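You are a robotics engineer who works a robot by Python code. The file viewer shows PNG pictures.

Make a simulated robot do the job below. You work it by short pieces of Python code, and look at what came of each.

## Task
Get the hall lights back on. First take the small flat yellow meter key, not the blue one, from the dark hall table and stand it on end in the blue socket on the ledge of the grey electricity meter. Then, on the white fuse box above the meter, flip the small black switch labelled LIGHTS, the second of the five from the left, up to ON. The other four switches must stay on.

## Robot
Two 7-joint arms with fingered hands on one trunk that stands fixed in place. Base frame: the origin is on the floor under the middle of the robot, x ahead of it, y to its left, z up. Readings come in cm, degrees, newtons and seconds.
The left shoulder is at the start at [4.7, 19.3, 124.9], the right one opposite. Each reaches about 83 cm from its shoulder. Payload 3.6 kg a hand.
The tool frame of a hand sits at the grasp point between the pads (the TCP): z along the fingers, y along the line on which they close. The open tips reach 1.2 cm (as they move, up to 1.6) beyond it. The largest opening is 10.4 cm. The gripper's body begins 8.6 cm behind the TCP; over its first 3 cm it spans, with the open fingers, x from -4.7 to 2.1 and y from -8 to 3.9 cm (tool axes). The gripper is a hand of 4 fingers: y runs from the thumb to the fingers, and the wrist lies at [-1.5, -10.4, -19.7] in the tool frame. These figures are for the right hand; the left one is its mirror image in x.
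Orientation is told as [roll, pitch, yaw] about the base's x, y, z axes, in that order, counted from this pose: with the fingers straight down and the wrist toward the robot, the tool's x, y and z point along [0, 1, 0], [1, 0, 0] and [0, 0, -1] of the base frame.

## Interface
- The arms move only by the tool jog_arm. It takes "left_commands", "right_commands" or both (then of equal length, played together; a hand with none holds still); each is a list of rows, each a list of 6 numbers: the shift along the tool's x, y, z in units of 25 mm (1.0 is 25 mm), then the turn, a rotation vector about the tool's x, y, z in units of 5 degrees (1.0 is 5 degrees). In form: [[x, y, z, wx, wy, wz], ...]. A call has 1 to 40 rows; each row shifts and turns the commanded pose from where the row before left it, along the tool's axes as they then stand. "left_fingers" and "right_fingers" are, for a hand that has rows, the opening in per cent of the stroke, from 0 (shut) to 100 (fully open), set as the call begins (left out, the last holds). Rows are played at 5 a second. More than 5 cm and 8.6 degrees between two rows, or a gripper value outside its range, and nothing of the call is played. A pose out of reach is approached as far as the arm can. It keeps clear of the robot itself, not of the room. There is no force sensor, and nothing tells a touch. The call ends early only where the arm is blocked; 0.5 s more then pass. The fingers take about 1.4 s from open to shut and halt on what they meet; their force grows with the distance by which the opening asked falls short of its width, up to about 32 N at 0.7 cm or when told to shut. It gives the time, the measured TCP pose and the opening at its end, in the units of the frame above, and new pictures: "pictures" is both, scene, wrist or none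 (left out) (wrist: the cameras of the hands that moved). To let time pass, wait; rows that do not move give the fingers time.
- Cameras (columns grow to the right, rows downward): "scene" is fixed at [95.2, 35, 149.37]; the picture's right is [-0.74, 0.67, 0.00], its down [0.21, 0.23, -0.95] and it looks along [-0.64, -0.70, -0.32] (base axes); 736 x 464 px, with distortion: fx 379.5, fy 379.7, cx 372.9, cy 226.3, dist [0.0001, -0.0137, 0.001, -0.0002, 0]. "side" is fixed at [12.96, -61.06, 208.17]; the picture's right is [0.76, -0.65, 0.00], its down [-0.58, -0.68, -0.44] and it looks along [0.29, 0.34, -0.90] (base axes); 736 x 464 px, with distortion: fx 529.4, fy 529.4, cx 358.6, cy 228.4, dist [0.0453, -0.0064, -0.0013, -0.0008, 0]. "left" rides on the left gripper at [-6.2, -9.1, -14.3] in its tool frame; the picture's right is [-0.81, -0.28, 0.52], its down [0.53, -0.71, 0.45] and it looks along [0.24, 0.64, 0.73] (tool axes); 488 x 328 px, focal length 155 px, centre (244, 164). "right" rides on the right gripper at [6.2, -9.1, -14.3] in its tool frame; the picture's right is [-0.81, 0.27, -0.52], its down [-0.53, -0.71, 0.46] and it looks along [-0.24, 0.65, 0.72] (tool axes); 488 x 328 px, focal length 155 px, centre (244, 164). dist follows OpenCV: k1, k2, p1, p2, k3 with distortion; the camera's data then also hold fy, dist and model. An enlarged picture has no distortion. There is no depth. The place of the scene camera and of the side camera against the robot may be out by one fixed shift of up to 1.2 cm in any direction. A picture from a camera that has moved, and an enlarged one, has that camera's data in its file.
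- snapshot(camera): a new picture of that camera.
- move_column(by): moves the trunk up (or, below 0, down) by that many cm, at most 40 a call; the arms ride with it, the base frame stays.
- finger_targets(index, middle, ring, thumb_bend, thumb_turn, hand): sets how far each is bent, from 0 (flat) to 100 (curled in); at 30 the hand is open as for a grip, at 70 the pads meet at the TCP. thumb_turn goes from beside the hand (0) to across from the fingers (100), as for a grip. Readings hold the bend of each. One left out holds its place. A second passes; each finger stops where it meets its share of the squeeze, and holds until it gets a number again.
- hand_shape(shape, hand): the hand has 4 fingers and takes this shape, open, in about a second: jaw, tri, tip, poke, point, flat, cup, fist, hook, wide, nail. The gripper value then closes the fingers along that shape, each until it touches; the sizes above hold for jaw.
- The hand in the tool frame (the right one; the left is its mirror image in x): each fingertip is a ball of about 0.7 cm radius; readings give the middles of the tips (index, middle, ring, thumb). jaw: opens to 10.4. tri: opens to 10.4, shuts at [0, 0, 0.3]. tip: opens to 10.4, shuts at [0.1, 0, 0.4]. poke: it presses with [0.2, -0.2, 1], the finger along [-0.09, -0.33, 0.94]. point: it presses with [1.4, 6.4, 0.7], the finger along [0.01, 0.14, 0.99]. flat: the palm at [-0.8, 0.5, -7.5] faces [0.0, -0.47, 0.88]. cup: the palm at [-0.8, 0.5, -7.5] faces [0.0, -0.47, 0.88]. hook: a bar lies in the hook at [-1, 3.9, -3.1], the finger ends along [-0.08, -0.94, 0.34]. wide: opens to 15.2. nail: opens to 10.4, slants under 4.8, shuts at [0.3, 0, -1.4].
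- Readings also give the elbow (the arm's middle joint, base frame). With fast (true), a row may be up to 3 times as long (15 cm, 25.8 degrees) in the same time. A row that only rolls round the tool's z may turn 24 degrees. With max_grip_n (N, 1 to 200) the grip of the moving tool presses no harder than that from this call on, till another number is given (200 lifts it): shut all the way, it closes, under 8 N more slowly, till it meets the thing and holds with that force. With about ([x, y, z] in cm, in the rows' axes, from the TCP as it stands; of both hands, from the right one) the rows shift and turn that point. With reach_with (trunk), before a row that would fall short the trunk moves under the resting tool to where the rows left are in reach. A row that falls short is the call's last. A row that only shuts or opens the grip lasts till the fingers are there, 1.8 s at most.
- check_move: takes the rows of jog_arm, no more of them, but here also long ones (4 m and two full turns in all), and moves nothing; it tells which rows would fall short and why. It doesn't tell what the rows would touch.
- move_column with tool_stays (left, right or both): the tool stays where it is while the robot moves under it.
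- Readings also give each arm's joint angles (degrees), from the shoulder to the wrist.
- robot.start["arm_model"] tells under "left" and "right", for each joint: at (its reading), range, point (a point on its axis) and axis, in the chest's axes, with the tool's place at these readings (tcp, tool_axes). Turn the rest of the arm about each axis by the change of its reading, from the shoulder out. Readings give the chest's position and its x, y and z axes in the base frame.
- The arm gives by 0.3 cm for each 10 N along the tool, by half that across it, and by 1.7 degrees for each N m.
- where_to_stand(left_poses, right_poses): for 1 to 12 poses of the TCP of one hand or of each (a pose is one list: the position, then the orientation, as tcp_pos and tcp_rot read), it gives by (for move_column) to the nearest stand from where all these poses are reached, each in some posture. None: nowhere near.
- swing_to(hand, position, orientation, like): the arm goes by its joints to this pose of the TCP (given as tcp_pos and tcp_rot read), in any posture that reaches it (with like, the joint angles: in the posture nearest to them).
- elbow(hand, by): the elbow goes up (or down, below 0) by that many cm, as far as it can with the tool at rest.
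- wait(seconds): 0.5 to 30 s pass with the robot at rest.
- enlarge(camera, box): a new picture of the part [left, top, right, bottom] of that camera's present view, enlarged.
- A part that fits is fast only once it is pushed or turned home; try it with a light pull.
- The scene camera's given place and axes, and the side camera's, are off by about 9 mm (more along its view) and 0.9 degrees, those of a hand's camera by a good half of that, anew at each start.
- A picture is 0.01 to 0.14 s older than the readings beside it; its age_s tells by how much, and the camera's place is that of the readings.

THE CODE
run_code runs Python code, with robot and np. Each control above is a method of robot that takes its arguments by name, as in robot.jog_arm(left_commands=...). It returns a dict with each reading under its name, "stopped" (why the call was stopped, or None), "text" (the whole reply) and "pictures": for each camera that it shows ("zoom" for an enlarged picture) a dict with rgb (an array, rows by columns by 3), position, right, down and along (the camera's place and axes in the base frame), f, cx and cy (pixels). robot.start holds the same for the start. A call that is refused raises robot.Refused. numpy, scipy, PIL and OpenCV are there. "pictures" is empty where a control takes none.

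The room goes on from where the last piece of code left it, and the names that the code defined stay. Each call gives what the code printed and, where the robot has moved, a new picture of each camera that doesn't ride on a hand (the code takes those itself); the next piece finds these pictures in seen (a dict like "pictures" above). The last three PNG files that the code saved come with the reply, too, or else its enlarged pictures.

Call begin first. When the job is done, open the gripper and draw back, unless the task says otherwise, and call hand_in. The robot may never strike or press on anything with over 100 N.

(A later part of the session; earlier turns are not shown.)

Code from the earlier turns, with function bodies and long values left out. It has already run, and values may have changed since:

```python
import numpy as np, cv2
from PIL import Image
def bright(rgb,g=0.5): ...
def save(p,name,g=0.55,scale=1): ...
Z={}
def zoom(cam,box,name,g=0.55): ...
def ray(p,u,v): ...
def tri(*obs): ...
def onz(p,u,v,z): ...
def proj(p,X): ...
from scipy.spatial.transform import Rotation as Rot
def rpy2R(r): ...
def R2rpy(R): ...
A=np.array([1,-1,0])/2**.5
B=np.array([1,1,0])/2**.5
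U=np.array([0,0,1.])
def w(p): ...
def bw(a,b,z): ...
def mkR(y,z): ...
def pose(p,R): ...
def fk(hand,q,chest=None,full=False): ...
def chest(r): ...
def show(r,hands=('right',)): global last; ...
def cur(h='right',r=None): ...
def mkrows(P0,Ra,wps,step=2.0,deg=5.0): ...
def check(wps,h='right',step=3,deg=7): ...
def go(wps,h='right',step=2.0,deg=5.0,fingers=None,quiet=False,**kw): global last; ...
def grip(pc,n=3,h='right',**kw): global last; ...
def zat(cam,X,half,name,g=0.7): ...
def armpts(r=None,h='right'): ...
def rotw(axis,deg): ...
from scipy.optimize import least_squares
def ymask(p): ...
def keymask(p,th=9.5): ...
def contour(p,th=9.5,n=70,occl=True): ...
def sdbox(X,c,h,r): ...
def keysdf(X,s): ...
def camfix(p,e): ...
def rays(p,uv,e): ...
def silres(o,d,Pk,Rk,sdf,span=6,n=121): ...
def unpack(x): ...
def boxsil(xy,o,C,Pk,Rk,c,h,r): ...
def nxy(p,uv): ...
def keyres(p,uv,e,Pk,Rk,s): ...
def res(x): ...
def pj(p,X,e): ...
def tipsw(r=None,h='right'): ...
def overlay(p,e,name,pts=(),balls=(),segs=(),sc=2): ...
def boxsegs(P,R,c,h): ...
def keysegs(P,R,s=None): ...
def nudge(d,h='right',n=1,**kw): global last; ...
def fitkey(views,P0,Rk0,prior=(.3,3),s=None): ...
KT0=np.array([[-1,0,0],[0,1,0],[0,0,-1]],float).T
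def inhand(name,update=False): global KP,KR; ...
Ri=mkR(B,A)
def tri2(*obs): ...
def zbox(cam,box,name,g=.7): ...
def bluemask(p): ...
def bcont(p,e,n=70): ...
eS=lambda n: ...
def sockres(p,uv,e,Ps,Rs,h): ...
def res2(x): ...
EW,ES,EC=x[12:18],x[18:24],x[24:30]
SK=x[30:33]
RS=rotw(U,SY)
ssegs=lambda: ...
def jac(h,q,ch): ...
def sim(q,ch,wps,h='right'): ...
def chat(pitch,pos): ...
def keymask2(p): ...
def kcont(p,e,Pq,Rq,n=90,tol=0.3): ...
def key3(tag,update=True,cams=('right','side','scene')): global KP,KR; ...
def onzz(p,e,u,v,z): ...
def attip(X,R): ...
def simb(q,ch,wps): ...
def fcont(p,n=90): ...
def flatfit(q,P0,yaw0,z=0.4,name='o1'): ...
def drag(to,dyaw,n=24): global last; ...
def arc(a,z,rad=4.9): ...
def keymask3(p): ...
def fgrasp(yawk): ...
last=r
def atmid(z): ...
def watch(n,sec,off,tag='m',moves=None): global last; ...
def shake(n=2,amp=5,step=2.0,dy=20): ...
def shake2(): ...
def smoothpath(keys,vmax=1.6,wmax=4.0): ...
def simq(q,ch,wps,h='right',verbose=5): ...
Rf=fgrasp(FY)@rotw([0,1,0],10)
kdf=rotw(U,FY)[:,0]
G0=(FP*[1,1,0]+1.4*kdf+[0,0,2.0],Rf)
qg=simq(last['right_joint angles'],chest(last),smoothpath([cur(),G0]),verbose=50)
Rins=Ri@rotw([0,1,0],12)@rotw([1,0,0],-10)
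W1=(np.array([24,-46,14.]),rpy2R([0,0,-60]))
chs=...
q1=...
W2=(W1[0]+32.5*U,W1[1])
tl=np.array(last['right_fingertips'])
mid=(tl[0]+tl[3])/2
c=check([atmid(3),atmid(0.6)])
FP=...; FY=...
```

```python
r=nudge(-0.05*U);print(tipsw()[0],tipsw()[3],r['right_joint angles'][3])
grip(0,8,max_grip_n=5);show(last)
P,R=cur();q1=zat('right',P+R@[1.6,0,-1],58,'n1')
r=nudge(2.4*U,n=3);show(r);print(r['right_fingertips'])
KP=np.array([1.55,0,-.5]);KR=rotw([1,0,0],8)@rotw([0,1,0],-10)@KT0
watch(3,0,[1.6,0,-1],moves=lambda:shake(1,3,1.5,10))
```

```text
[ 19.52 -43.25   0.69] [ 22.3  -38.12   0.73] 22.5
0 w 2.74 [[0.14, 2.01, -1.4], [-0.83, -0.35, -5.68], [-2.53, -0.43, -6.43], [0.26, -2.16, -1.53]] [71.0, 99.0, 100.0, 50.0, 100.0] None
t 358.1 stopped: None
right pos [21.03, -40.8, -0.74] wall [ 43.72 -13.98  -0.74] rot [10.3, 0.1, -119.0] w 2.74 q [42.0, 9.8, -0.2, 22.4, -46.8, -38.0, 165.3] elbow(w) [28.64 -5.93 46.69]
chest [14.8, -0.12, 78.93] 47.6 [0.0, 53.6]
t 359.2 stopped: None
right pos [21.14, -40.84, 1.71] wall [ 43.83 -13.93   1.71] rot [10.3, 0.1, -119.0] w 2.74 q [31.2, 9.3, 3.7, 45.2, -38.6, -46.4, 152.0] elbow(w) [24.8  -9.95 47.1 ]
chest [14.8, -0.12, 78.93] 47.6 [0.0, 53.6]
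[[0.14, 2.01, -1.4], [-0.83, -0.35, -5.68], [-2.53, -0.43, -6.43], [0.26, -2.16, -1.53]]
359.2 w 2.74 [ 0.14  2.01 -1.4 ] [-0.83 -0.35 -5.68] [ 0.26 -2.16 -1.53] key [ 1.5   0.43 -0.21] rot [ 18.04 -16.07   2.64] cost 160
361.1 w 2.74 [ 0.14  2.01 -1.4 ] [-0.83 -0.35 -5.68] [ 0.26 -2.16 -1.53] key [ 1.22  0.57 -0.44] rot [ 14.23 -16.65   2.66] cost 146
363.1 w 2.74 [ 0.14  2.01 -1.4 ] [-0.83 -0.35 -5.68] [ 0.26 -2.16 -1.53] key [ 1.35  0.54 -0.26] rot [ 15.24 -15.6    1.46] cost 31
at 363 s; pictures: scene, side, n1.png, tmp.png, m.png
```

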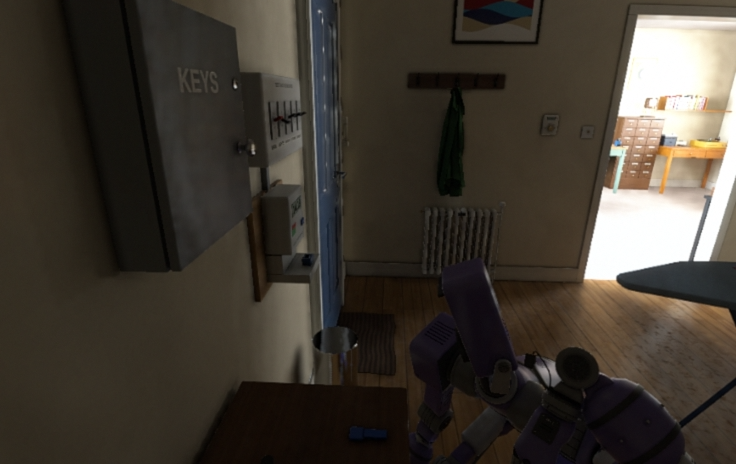

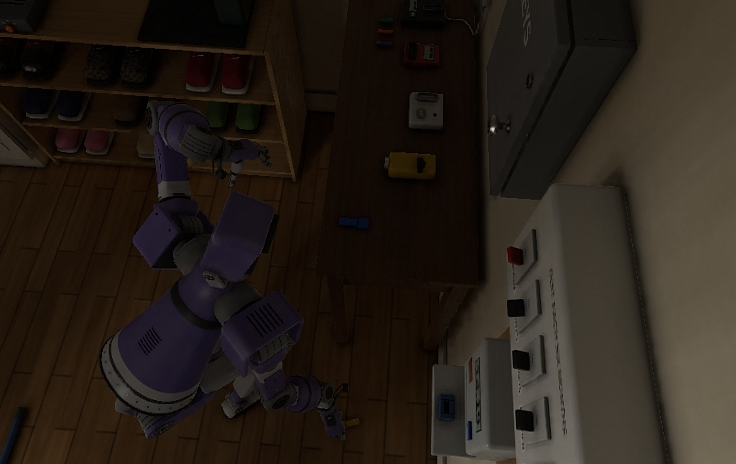

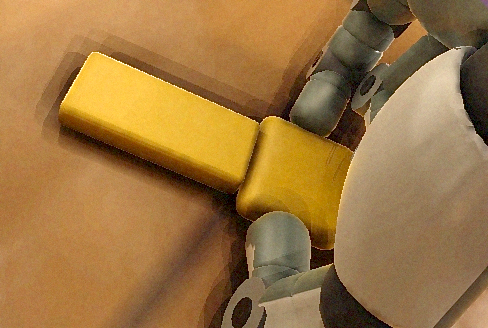

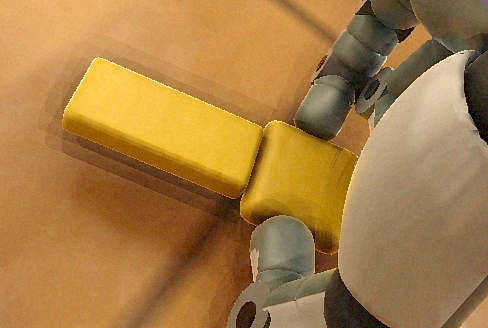

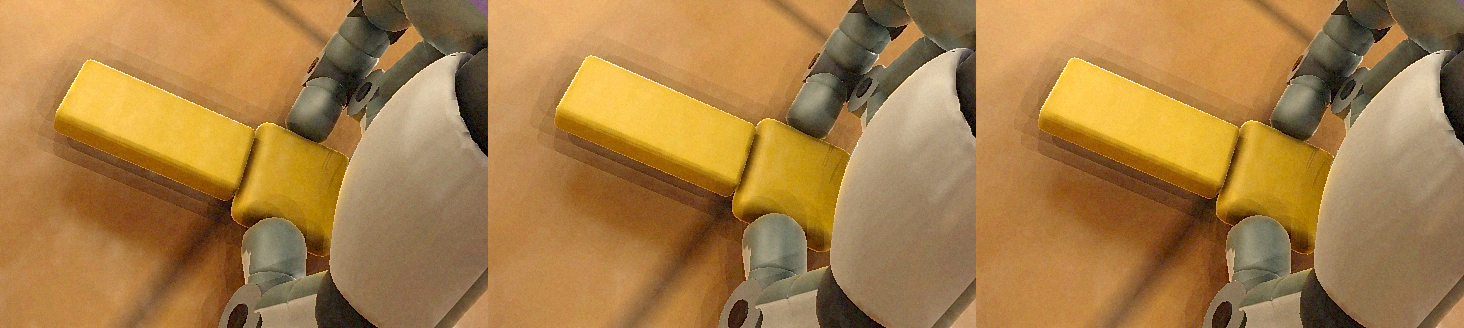

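```python
BOX=[168,150,276,222];HIST=[]
def peek():
    q=robot.enlarge(camera='right',box=BOX)['pictures']['zoom'];q['tcp']=cur();HIST.append(q)
    tl=np.array(last['right_fingertips']);print('  grip w',last['right_grip_width'],tl[0],tl[3])
    ims=[]
    for x in HIST[-6:]:
        im=bright(x['rgb'],.7).copy()
        cs,_=cv2.findContours(keymask3(HIST[0]),cv2.RETR_EXTERNAL,cv2.CHAIN_APPROX_NONE);cv2.drawContours(im,cs,-1,(0,0,255),1);ims.append(im)
    while len(ims)%3: ims.append(ims[0]*0)
    Image.fromarray(np.vstack([np.hstack(ims[i:i+3]) for i in range(0,len(ims),3)])).save('hist.png')
    return last['right_grip_width']>2.4
def glide(keys,vmax=1.6,wmax=4.0):
    wps=smoothpath([cur()]+keys,vmax,wmax);rows=mkrows(*cur(),wps,5,8.5)
    assert len(rows)<=40,len(rows)
    c=robot.check_move(right_commands=rows)
    if 'every row is in reach' not in c['text']: print(c['text']);return False
    t0=last['time_s'];go(wps,step=5,deg=8.5);print('  rows',len(rows),'took',round(last['time_s']-t0,1));return True
peek()
if glide([W1]) and peek():
    r=robot.move_column(by=16);show(r)
    if peek():
        r=robot.move_column(by=17);show(r,('left','right'));peek()
```

```text
grip w 2.74 [ 0.14  2.01 -1.4 ] [ 0.26 -2.16 -1.53]
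t 367.5 stopped: None
right pos [24.02, -46.2, 13.96] wall [ 49.65 -15.68  13.96] rot [0.1, -0.3, -60.0] w 2.74 q [3.2, 36.5, -5.8, 87.3, -27.1, -39.0, 112.8] elbow(w) [ 26.77 -26.49  57.4 ]
chest [14.79, -0.12, 78.96] 47.6 [0.0, 53.6]
  err [ 0.02 -0.2  -0.04] [-0.21 -0.24  0.  ]
  rows 20 took 4.4
  grip w 2.74 [ 0.14  2.01 -1.4 ] [ 0.26 -2.16 -1.53]
t 370.0 stopped: None
right pos [24.02, -46.16, 30.0] wall [ 49.62 -15.66  30.  ] rot [0.1, -0.2, -60.1] w 2.73 q [5.8, 12.7, 20.4, 88.3, -13.7, -34.1, 64.4] elbow(w) [ 16.74 -21.76  66.67]
chest [10.57, 0.02, 94.14] 41.7 [-16.0, 37.6]
  grip w 2.73 [ 0.14  2.01 -1.4 ] [ 0.26 -2.16 -1.53]
t 372.7 stopped: None
left pos [39.84, 17.97, 116.89] wall [ 15.46  40.88 116.89] rot [-0.3, 4.7, -0.1] w 10.39 q [146.3, 51.6, -56.9, 118.1, 98.1, -115.3, 67.0] elbow(w) [-10.63  49.04 120.05]
right pos [24.01, -46.03, 47.07] wall [ 49.53 -15.57  47.07] rot [0.1, -0.3, -60.1] w 2.73 q [7.6, 2.6, 32.3, 86.4, -9.2, -34.8, 41.5] elbow(w) [ 13.6  -17.92  80.57]
chest [6.41, 0.01, 110.8] 32.7 [-33.0, 20.6]
  grip w 2.73 [ 0.14  2.01 -1.4 ] [ 0.26 -2.16 -1.53]
at 373 s; pictures: scene, side, hist.png
```

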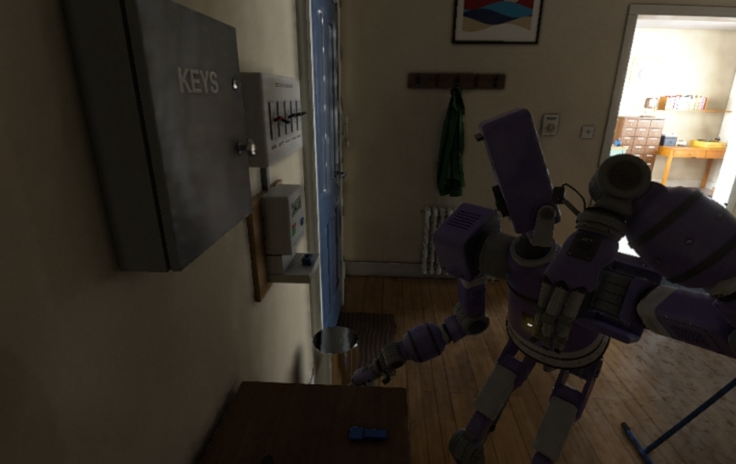

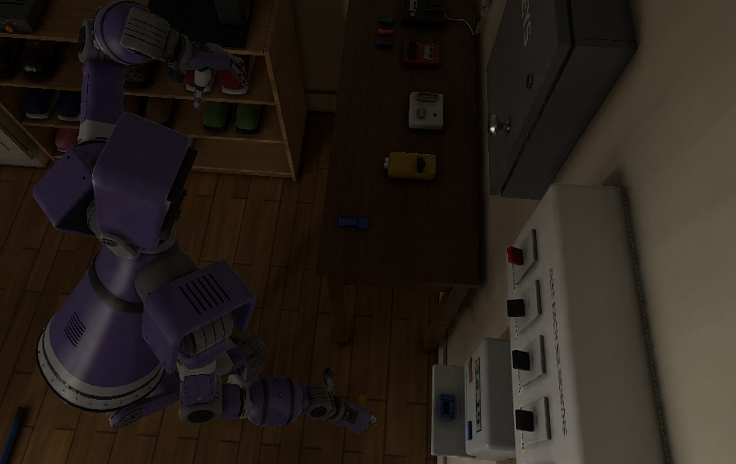

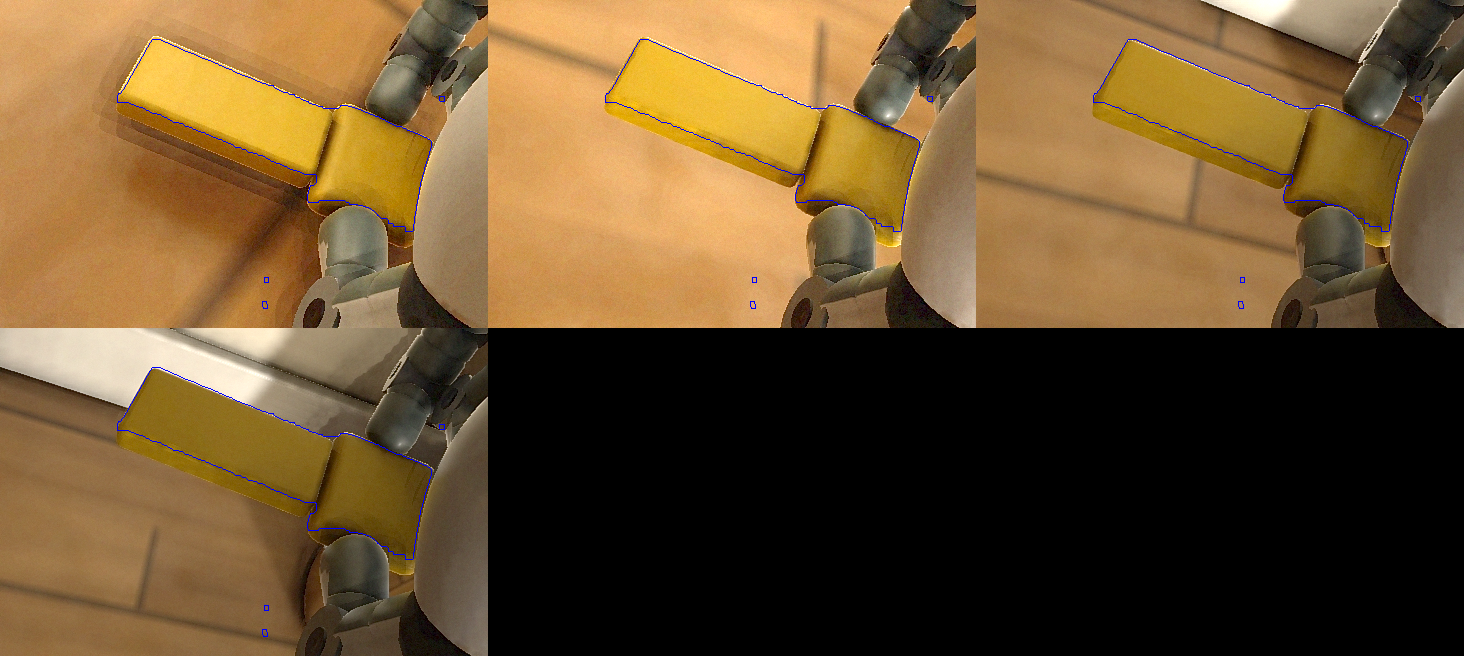

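```python
Rins=Ri@rotw([0,1,0],12)
for name,keys in {
 'a':[cur(),(np.array([28,-52,58.]),rpy2R([-20,0,-5])),(bw(60,-16,74),Rins),(bw(60,-18,108),Rins)],
 'd':[cur(),(np.array([30,-48,56.]),rpy2R([0,0,20])),(bw(60,-14,74),Rins),(bw(60,-18,108),Rins)],
 'e':[cur(),(np.array([28,-54,68.]),rpy2R([0,0,-10])),(bw(60,-18,90),rpy2R([-40,0,30])),(bw(60,-18,108),Rins)],
 }.items():
    print(name);simq(last['right_joint angles'],chest(last),smoothpath(keys),verbose=6)
```

```text
a
    5 [  2.  13.  26.  90.  -1. -36.  33.] elbow [ -5. -28.  82.] wrist(w) [ 41. -16.  69.]
    11 [ -6.  32.  18.  95.  13. -33.  23.] elbow [ -6. -37.  88.] wrist(w) [ 44. -19.  74.]
    17 [-15.  43.  18. 101.  12. -26.  14.] elbow [ -7. -41.  93.] wrist(w) [ 45. -20.  78.]
    23 [-20.  38.  23. 106.  -5. -14.   4.] elbow [ -9. -39.  93.] wrist(w) [ 42. -21.  79.]
    29 [-19.  27.  30. 105. -21.   7.  -9.] elbow [-12. -35.  91.] wrist(w) [ 41. -24.  78.]
    35 [-19.  23.  38. 104. -25.  23. -18.] elbow [-12. -33.  90.] wrist(w) [ 41. -27.  80.]
    41 [-26.  26.  47. 113. -24.  23. -15.] elbow [-14. -35.  94.] wrist(w) [ 42. -28.  86.]
    47 [-41.  30.  61. 125. -18.  14.  -3.] elbow [-16. -37. 101.] wrist(w) [ 42. -28.  96.]
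    53 [-62.  31.  86. 132.  -9.  10.  12.] elbow [-17. -38. 112.] wrist(w) [ 41. -28. 108.]
    58 [-71.  28.  99. 131.  -4.  13.  19.] elbow [-17. -37. 116.] wrist(w) [ 41. -28. 114.]
  n 59 max step [3.6 3.3 4.5 2.1 3.2 3.6 2.6] cam 9.5
d
    5 [  1.  16.  22.  87.   8. -30.  33.] elbow [ -5. -29.  83.] wrist(w) [ 41. -17.  68.]
    11 [ -4.  50.  -3.  82.  44. -12.  22.] elbow [ -2. -43.  92.] wrist(w) [ 46. -21.  71.]
    17 [ 28.  77. -61.  78.  43.  14.  38.] elbow [  9. -49. 100.] wrist(w) [ 51. -23.  73.]
    23 [ 23.  83. -56.  84.  44.  16.  18.] elbow [  9. -50. 103.] wrist(w) [ 52. -23.  77.]
    29 [  5.  90. -45.  98.  97.  30. -53.] elbow [  9. -50. 107.] wrist(w) [ 47. -23.  79.]
    35 [  1.  91. -49. 104. 105.  57. -83.] elbow [  9. -50. 107.] wrist(w) [ 43. -23.  79.]
    41 [ -1.  92. -51. 106. 103.  77. -97.] elbow [  9. -51. 108.] wrist(w) [ 41. -24.  79.]
    47 [ -2. 104. -56. 114. 105.  90. -99.] elbow [ 12. -50. 113.] wrist(w) [ 41. -25.  84.]
    53 [  1. 124. -68. 125. 109.  99. -88.] elbow [ 17. -47. 122.] wrist(w) [ 41. -26.  94.]
    59 [  6. 146. -83. 132. 107. 101. -67.] elbow [ 20. -39. 131.] wrist(w) [ 41. -28. 106.]
    65 [  8. 159. -92. 131. 102. 101. -52.] elbow [ 20. -33. 135.] wrist(w) [ 41. -28. 114.]
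  n 66 max step [ 8.6  7.3 14.5  2.3 11.1  6.3 14.1] cam 9.5
e
    5 [ -2.  18.  27.  95.  12. -38.  33.] elbow [ -6. -30.  84.] wrist(w) [ 42. -18.  72.]
    11 [-20.  45.  28. 100.  46. -29.  20.] elbow [ -7. -42.  95.] wrist(w) [ 48. -24.  81.]
    17 [-48.  59.  48. 105.  78. -21.  -9.] elbow [ -6. -47. 106.] wrist(w) [ 51. -26.  90.]
    23 [-56.  52.  68. 116.  83. -30. -32.] elbow [ -9. -46. 108.] wrist(w) [ 50. -25.  99.]
    29 [-57.  44.  81. 126.  84. -32. -51.] elbow [-12. -43. 109.] wrist(w) [ 47. -25. 106.]
    35 [-53.  35.  90. 132.  94. -29. -74.] elbow [-16. -40. 108.] wrist(w) [ 43. -26. 110.]
    41 [-41.  32.  97. 132. 107. -33. -97.] elbow [-16. -38. 103.] wrist(w) [ 41. -28. 113.]
    43 [ -40.   32.   97.  131.  108.  -33. -100.] elbow [-16. -38. 103.] wrist(w) [ 41. -28. 114.]
  n 44 max step [5.5 4.5 4.4 1.9 5.9 2.4 5.9] cam 9.5
at 373 s; pictures: none, as the robot has not moved
```

```python
if glide([(np.array([27,-54,68.]),rpy2R([0,0,-10])),(bw(58,-18,88),rpy2R([-36,0,28]))]) and peek():
    if glide([(bw(59,-18,109),Rins)],vmax=1.4,wmax=3): peek()
armpts()
P,R=cur();q=zat('side',P+R@[0,0,-1]+U,36,'h3');q=zat('scene',P+R@[2,0,-1],42,'h4')
```

```text
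t 379.4 stopped: None
right pos [28.31, -53.86, 87.96] wall [ 58.1  -18.07  87.96] rot [-35.5, -0.2, 28.0] w 2.71 q [-46.2, 39.7, 77.6, 128.5, 81.8, -41.4, -52.0] elbow(w) [ 19.91 -38.93 105.  ]
chest [6.61, -0.07, 110.74] 32.8 [-33.0, 20.6]
  err [ 0.03 -0.12 -0.04] [0.54 0.06 0.  ]
  rows 32 took 6.7
  grip w 2.71 [ 0.14  2.01 -1.4 ] [ 0.25 -2.24 -1.5 ]
t 383.7 stopped: None
right pos [29.03, -54.3, 108.99] wall [ 58.92 -17.87 108.99] rot [-78.2, 0.6, 45.2] w 2.71 q [-33.8, 32.0, 99.6, 133.0, 104.5, -40.4, -96.0] elbow(w) [ 16.43 -37.32 100.35]
chest [6.54, -0.05, 111.02] 32.7 [-33.0, 20.6]
  err [ 0.04  0.15 -0.01] [-0.57  0.28  0.2 ]
  rows 20 took 4.3
  grip w 2.71 [ 0.14  2.01 -1.4 ] [ 0.12 -2.13 -1.52]
arm pts wall frame [[19.5, -7.8, 109.9], [16.6, -37.6, 100.4], [25.0, -36.3, 105.0], [40.0, -28.3, 114.7]]
at 384 s; pictures: scene, side, hist.png, h3.png, h4.png
```

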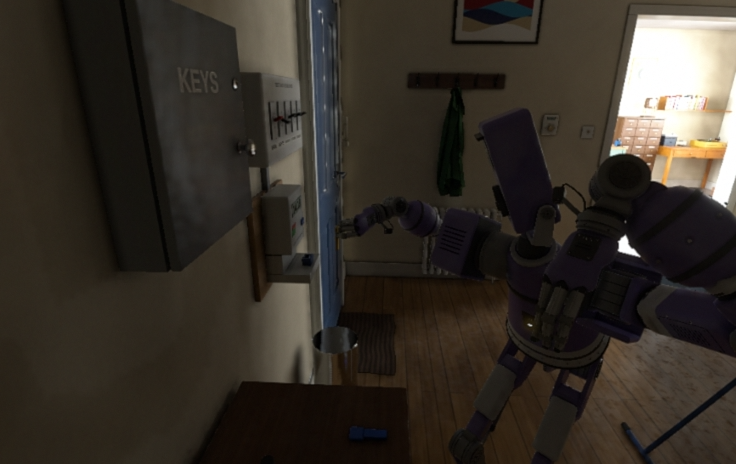

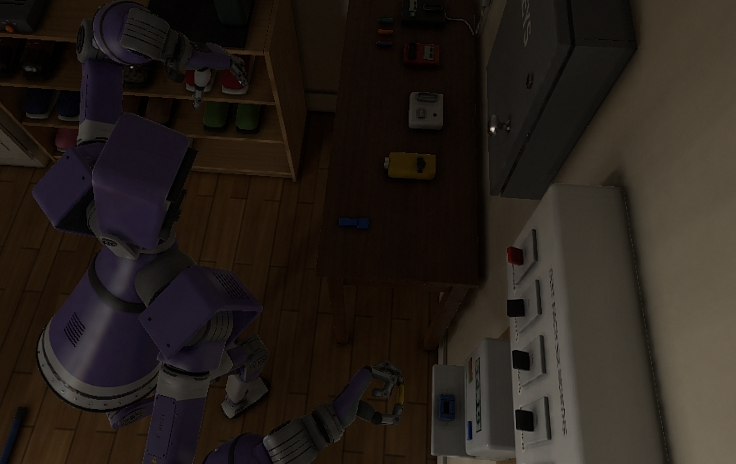

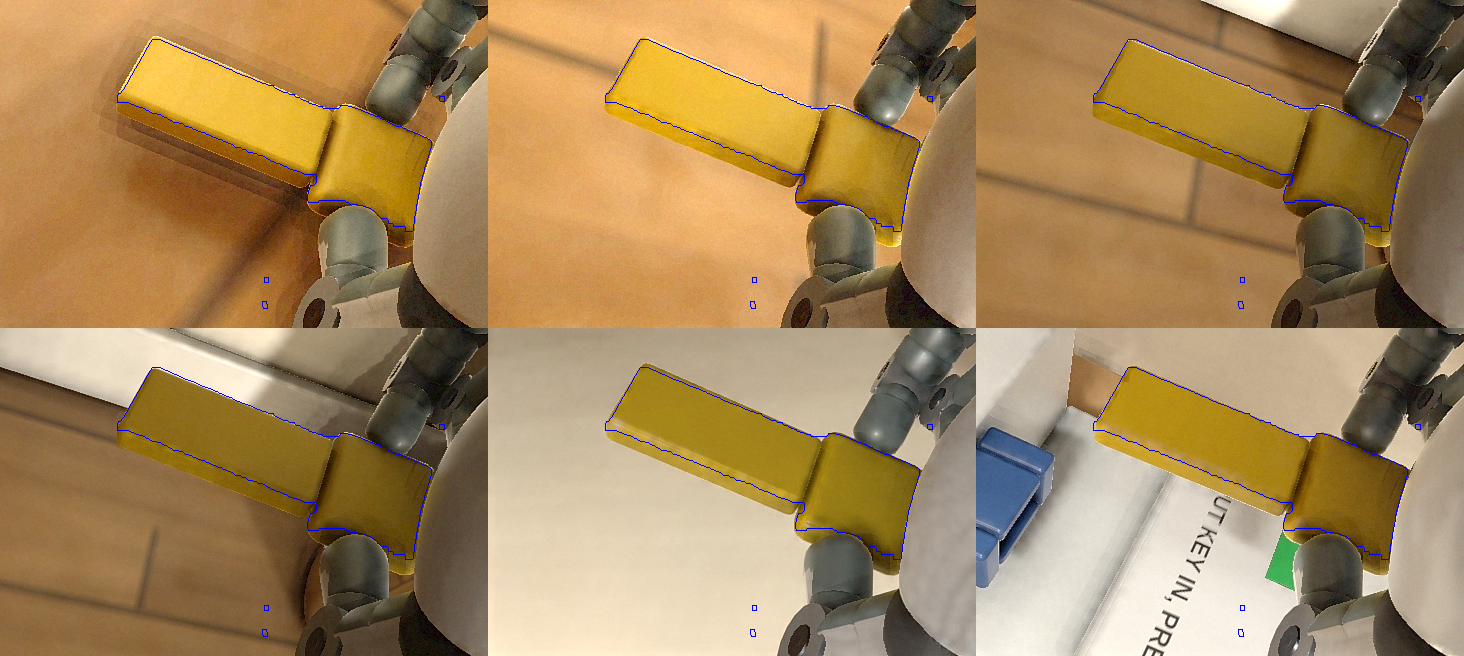

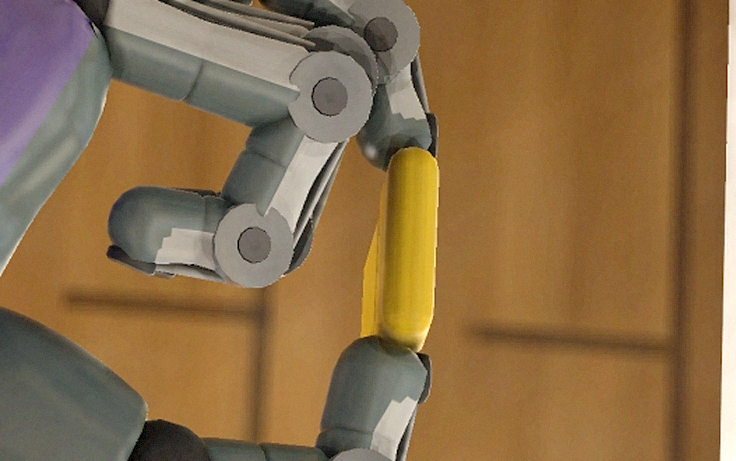

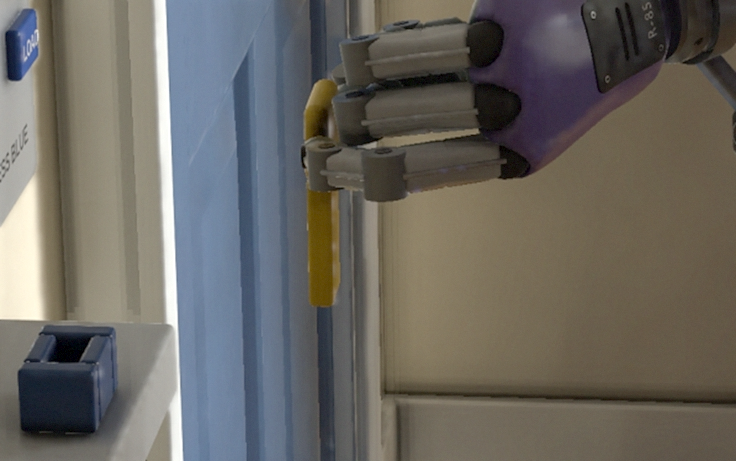

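```python
KP=np.array([1.45,-.05,-0.85]);KR=rotw([0,1,0],-12)@KT0
_=key3('a');_=key3('a')
```

```text
in hand [ 1.44  0.09 -0.64] [ -4.68 -11.99  -3.35] tip(tool) [ 6.35 -0.16  0.42] cost 129.6 [90, 90, 90]
tip vs socket [-9.42 -0.06  2.2 ] key axis [-0.01  0.06  1.  ] width axis [-0.08  0.99 -0.06]
in hand [ 1.43  0.1  -0.64] [ -5.12 -12.02  -3.63] tip(tool) [ 6.34 -0.17  0.42] cost 121.0 [90, 90, 90]
tip vs socket [-9.42 -0.07  2.21] key axis [-0.01  0.06  1.  ] width axis [-0.09  0.99 -0.06]
at 384 s; pictures: aright.png, aside.png, ascene.png
```

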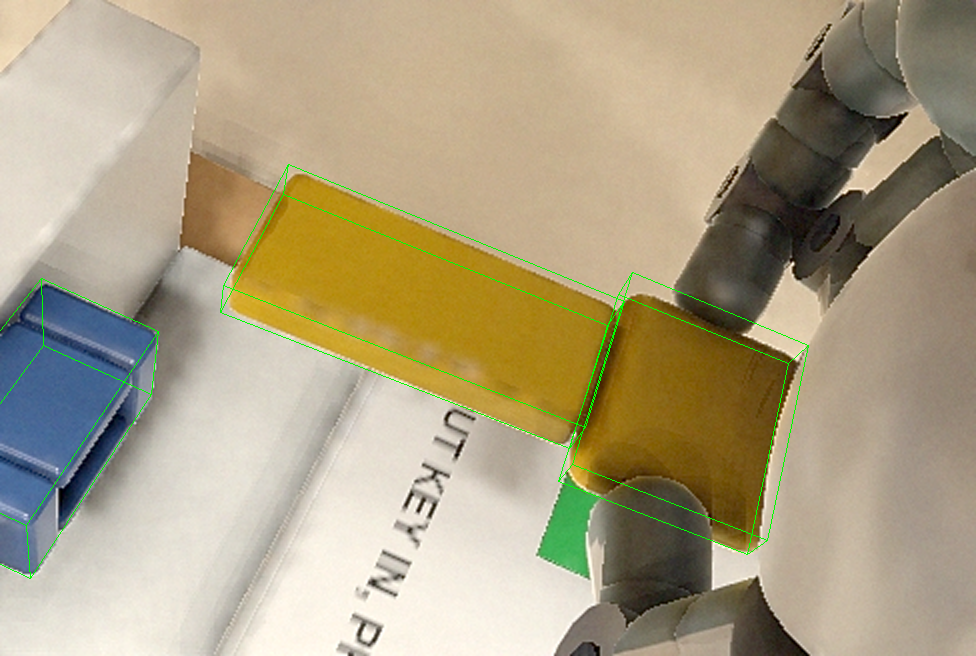

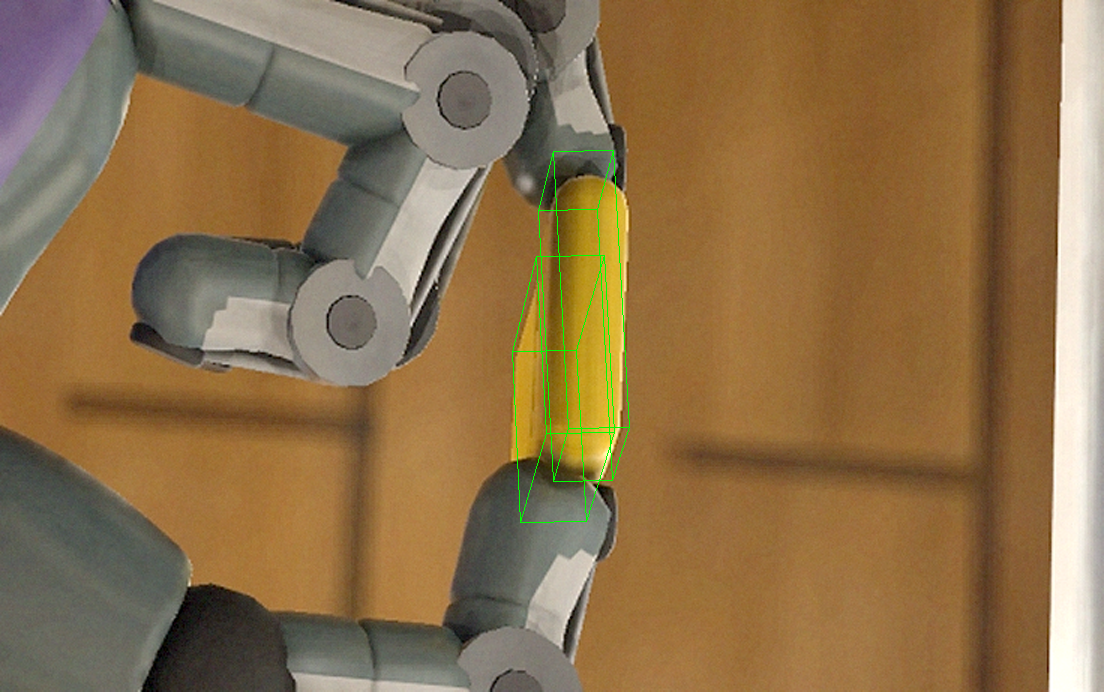

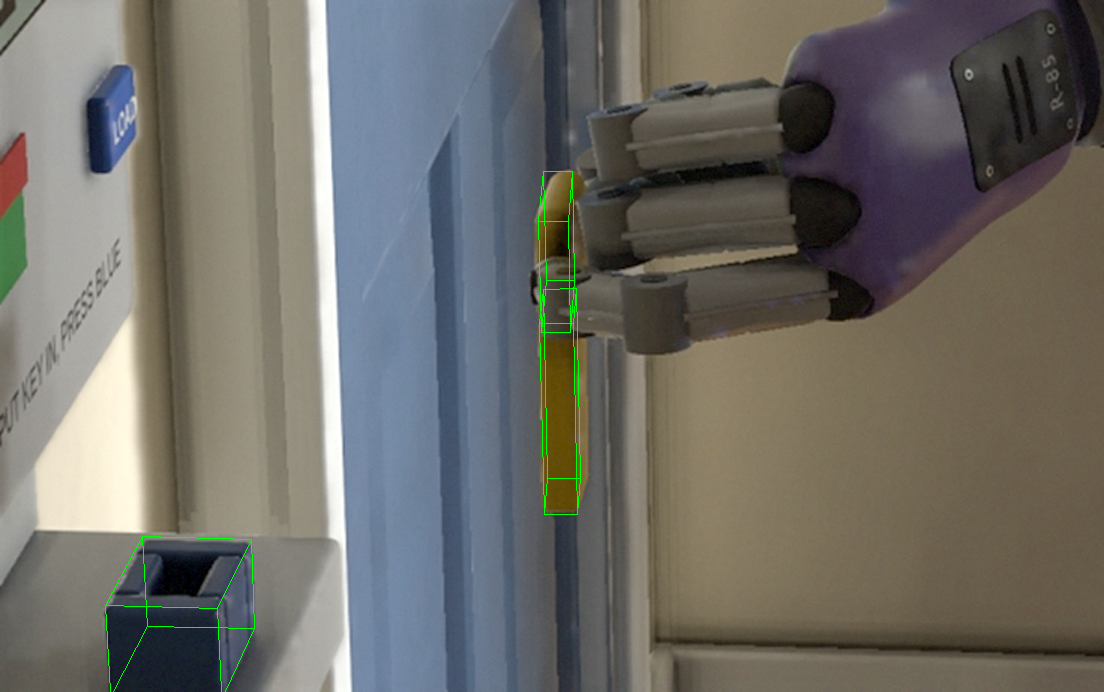

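```python
def ymask4(p):
    r,g,b=ymask(p)
    m=((g>0.55*r)&(b<0.36*g)&(r>8)&(g>0.62*r-1)).astype(np.uint8)
    m=cv2.morphologyEx(m,cv2.MORPH_OPEN,np.ones((3,3),np.uint8))
    return cv2.morphologyEx(m,cv2.MORPH_CLOSE,np.ones((9,9),np.uint8))
def allc(p):
    cs,_=cv2.findContours(ymask4(p),cv2.RETR_EXTERNAL,cv2.CHAIN_APPROX_NONE)
    return np.vstack([x[:,0] for x in cs if cv2.contourArea(x)>150]).astype(float)
def sub(c,n): return c[np.linspace(0,len(c)-1,min(n,len(c))).astype(int)]
c=allc(Z['h3']);cS=sub(c[((c[:,0]>422)&(c[:,1]<335))|((c[:,0]<378)&(c[:,1]>235)&(c[:,1]<328))|(c[:,1]<190)],70)
c=allc(Z['h4']);cC=sub(c[(c[:,1]>198)|((c[:,1]<135)&(c[:,0]<318))|(c[:,1]<84)],70)
c=allc(Z['aright']);cW=sub(c[(c[:,0]<335)&~((c[:,0]>292)&(c[:,1]>225))|((c[:,0]>378)&(c[:,1]<200))],90)
P,R=cur();Pi,Rin=P+R@KP,R@rotw([0,1,0],-12)@KT0
def rs(x):
    Rk=Rin@Rot.from_rotvec(np.radians(x[3:6])).as_matrix();s=x[6:14];o=x[14:].reshape(3,2)
    out=[keyres(p,c,e+np.r_[oo,0,0,0,0],Pi+x[:3],Rk,s)/.04 for (p,c,e),oo in zip([(Z['h3'],cS,ES),(Z['h4'],cC,EC),(Z['aright'],cW,EW)],o)]
    return np.concatenate(out+[(s-[5,2,.85,2.8,3,.9,.18,.33])/[.04,.03,.08,.04,.04,.08,.03,.06],x[14:]/.1,x[:3]/.5])
F=least_squares(rs,np.r_[np.zeros(6),5,2,.85,2.8,3,.9,.18,.33,np.zeros(6)],loss='soft_l1');x=F.x
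Pq=Pi+x[:3];Rq=Rin@Rot.from_rotvec(np.radians(x[3:6])).as_matrix();KS2=x[6:14];OFF=x[14:].reshape(3,2)
print(F.cost,KS2,OFF);kp=R.T@(Pq-P);kr=R.T@Rq
print('in hand',kp,np.degrees(Rot.from_matrix(kr@KT0.T).as_rotvec()));print('tip vs socket',RS.T@(Pq-KS2[0]*Rq[:,0]-SK),'axis',RS.T@Rq[:,0],'width',RS.T@Rq[:,1])
for (n,c,e),oo in zip([('h3',cS,ES),('h4',cC,EC),('aright',cW,EW)],OFF):
    p=dict(Z[n]);p['rgb']=p['rgb'].copy()
    for u,v in c:p['rgb'][int(v),int(u)]=(0,0,120)
    overlay(p,e+np.r_[oo,0,0,0,0],'o_'+n,segs=keysegs(Pq,Rq,KS2)+ssegs(),sc=2)
```

```text
1385.3752135578065 [ 5.69  2.02  0.12  0.8   2.71  9.    0.19 -0.02] [[ 0.34  0.72]
 [ 0.   -0.11]
 [ 0.47 -0.2 ]]
in hand [ 0.49  0.46 -1.  ] [-13.21 -13.65  -3.29]
tip vs socket [-9.4   0.39  2.54] axis [-0.04  0.04  1.  ] width [-0.23  0.97 -0.05]
at 384 s; pictures: o_h3.png, o_h4.png, o_aright.png
```

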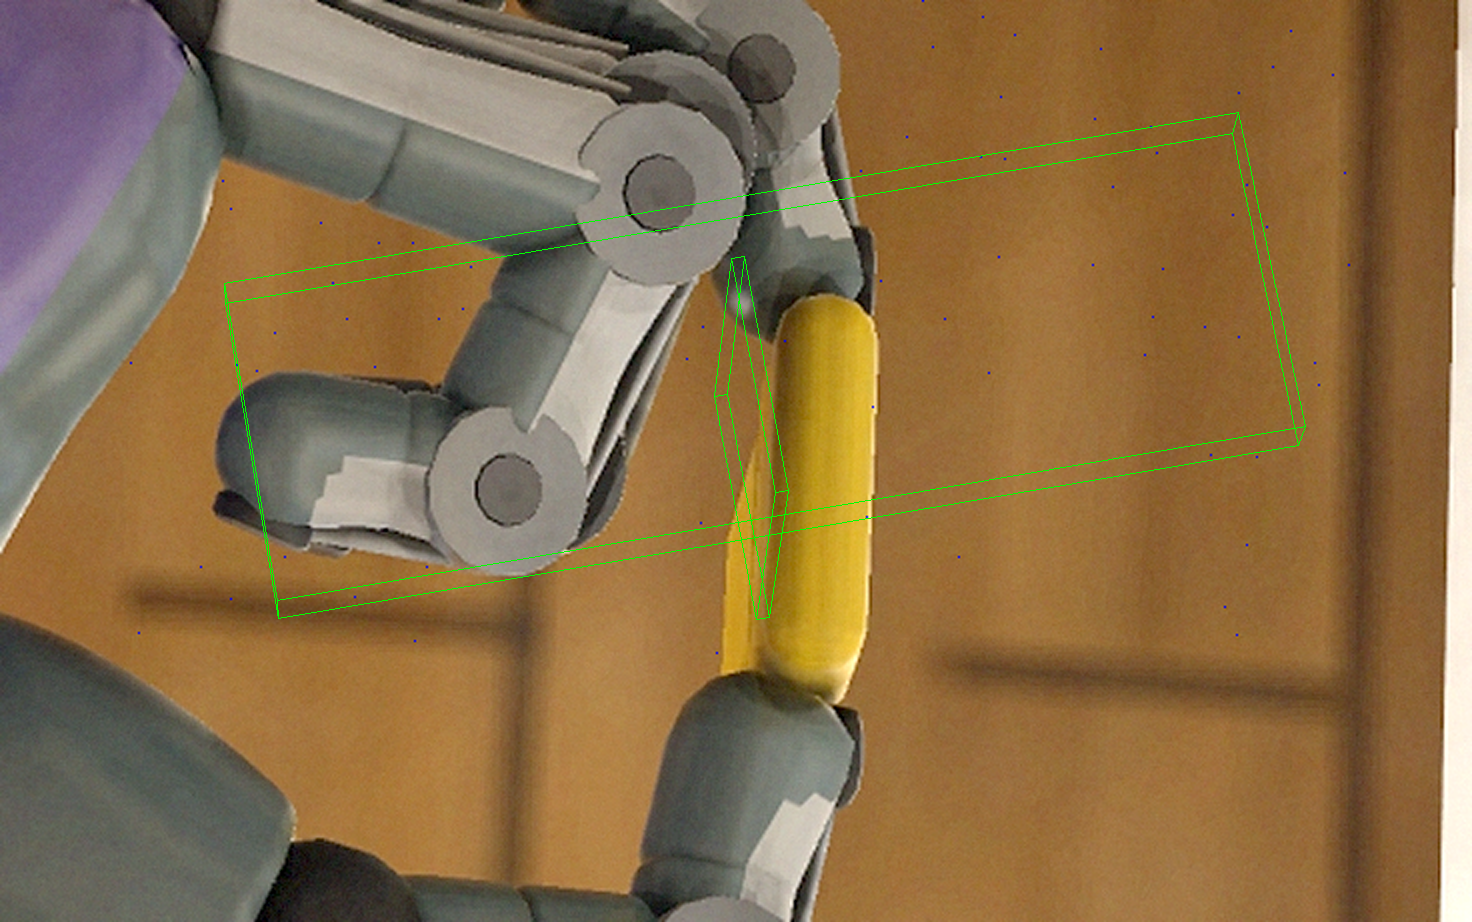

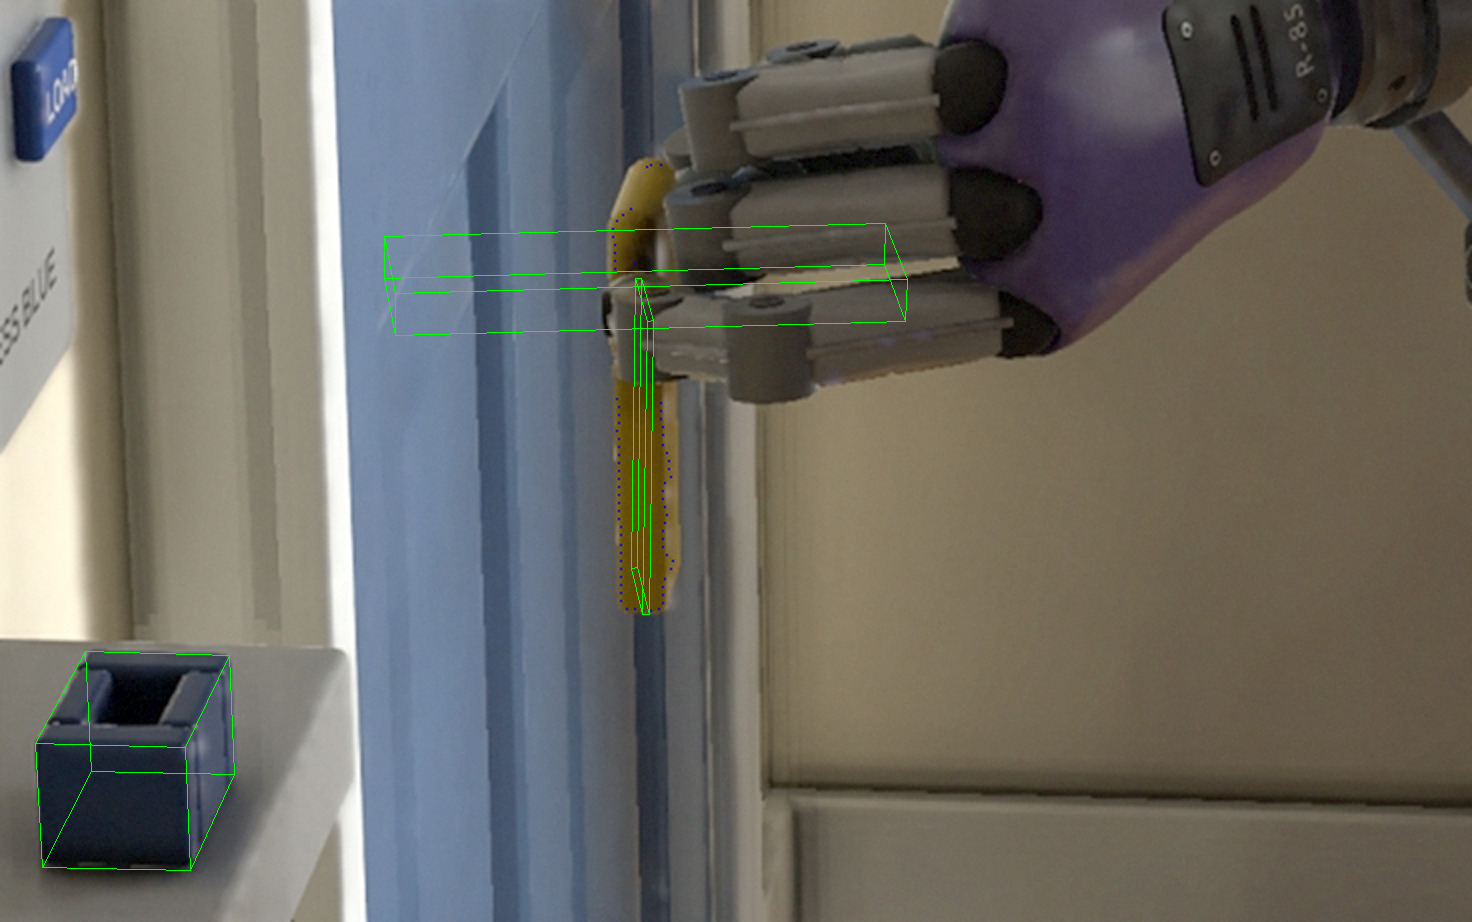

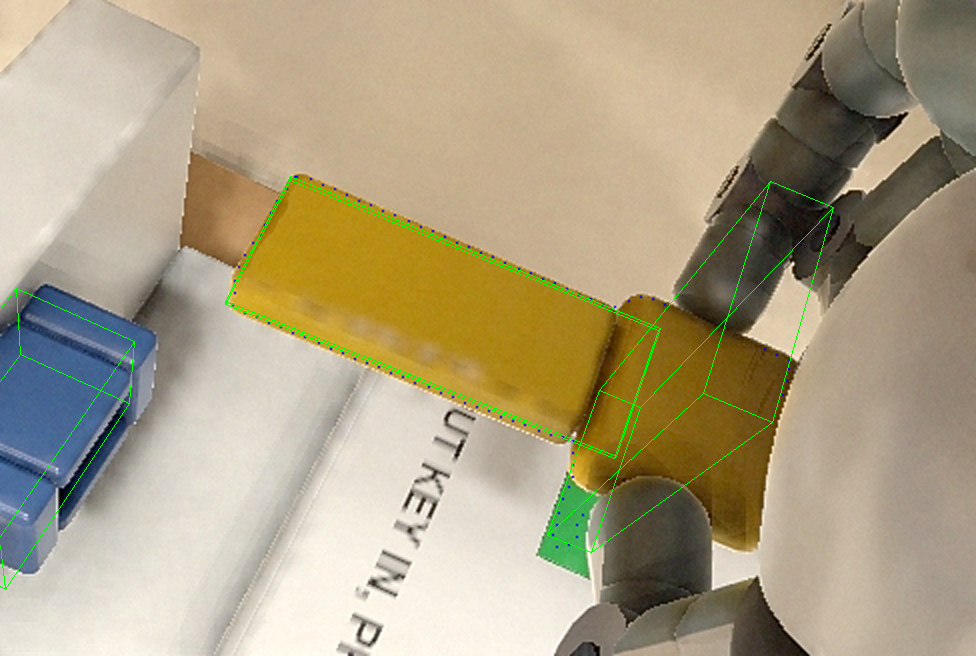

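```python
cS=np.array([(831,295),(800,303),(781,330),(778,360),(876,340),(876,400),(873,500),(868,610),(858,665),(846,700),(862,307),(752,455),(738,510),(727,565),(724,620),(722,668)],float)/2-.25
cC=np.array([(650,158),(630,168),(612,215),(610,250),(668,163),(614,390),(616,480),(618,590),(640,613),(660,612),(677,430),(679,500),(679,560),(672,595)],float)/2-.25
def wmask(p):
    r,g,b=ymask(p)
    m=((g>0.55*r)&(r>g)&(b<0.45*g)&(r>8)).astype(np.uint8)
    m=cv2.morphologyEx(m,cv2.MORPH_OPEN,np.ones((3,3),np.uint8))
    return cv2.morphologyEx(m,cv2.MORPH_CLOSE,np.ones((7,7),np.uint8))
def wcont(p):
    cs,_=cv2.findContours(wmask(p),cv2.RETR_EXTERNAL,cv2.CHAIN_APPROX_NONE)
    return max(cs,key=cv2.contourArea)[:,0].astype(float)
c=wcont(Z['aright']);cW=sub(c[((c[:,0]<335)&~((c[:,0]>288)&(c[:,1]>225))|((c[:,0]>378)&(c[:,1]<182)))&(c[:,0]>113)],40)
F=least_squares(rs,np.r_[np.zeros(6),5,2,.85,2.8,3,.9,.18,.33,np.zeros(6)],loss='soft_l1');x=F.x
Pq=Pi+x[:3];Rq=Rin@Rot.from_rotvec(np.radians(x[3:6])).as_matrix();KS2=x[6:14];OFF=x[14:].reshape(3,2)
print(F.cost,KS2,OFF);kp=R.T@(Pq-P);kr=R.T@Rq
print('in hand',kp,np.degrees(Rot.from_matrix(kr@KT0.T).as_rotvec()));print('tip vs socket',RS.T@(Pq-KS2[0]*Rq[:,0]-SK),'axis',RS.T@Rq[:,0],'width',RS.T@Rq[:,1])
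for (n,c,e),oo in zip([('h3',cS,ES),('h4',cC,EC),('aright',cW,EW)],OFF):
    p=dict(Z[n]);p['rgb']=p['rgb'].copy()
    for u,v in c:p['rgb'][int(v),int(u)]=(0,0,120)
    overlay(p,e+np.r_[oo,0,0,0,0],'o_'+n,segs=keysegs(Pq,Rq,KS2)+ssegs(),sc=2)
```

```text
9.065205695521648 [5.04 1.99 0.9  2.87 3.01 0.84 0.19 0.31] [[-0.01 -0.07]
 [-0.08 -0.01]
 [-0.    0.  ]]
in hand [ 1.39  0.02 -0.66] [  0.12 -12.16  -1.75]
tip vs socket [-9.43 -0.04  2.23] axis [-0.01  0.04  1.  ] width [ 0.    1.   -0.04]
at 384 s; pictures: o_h3.png, o_h4.png, o_aright.png
```

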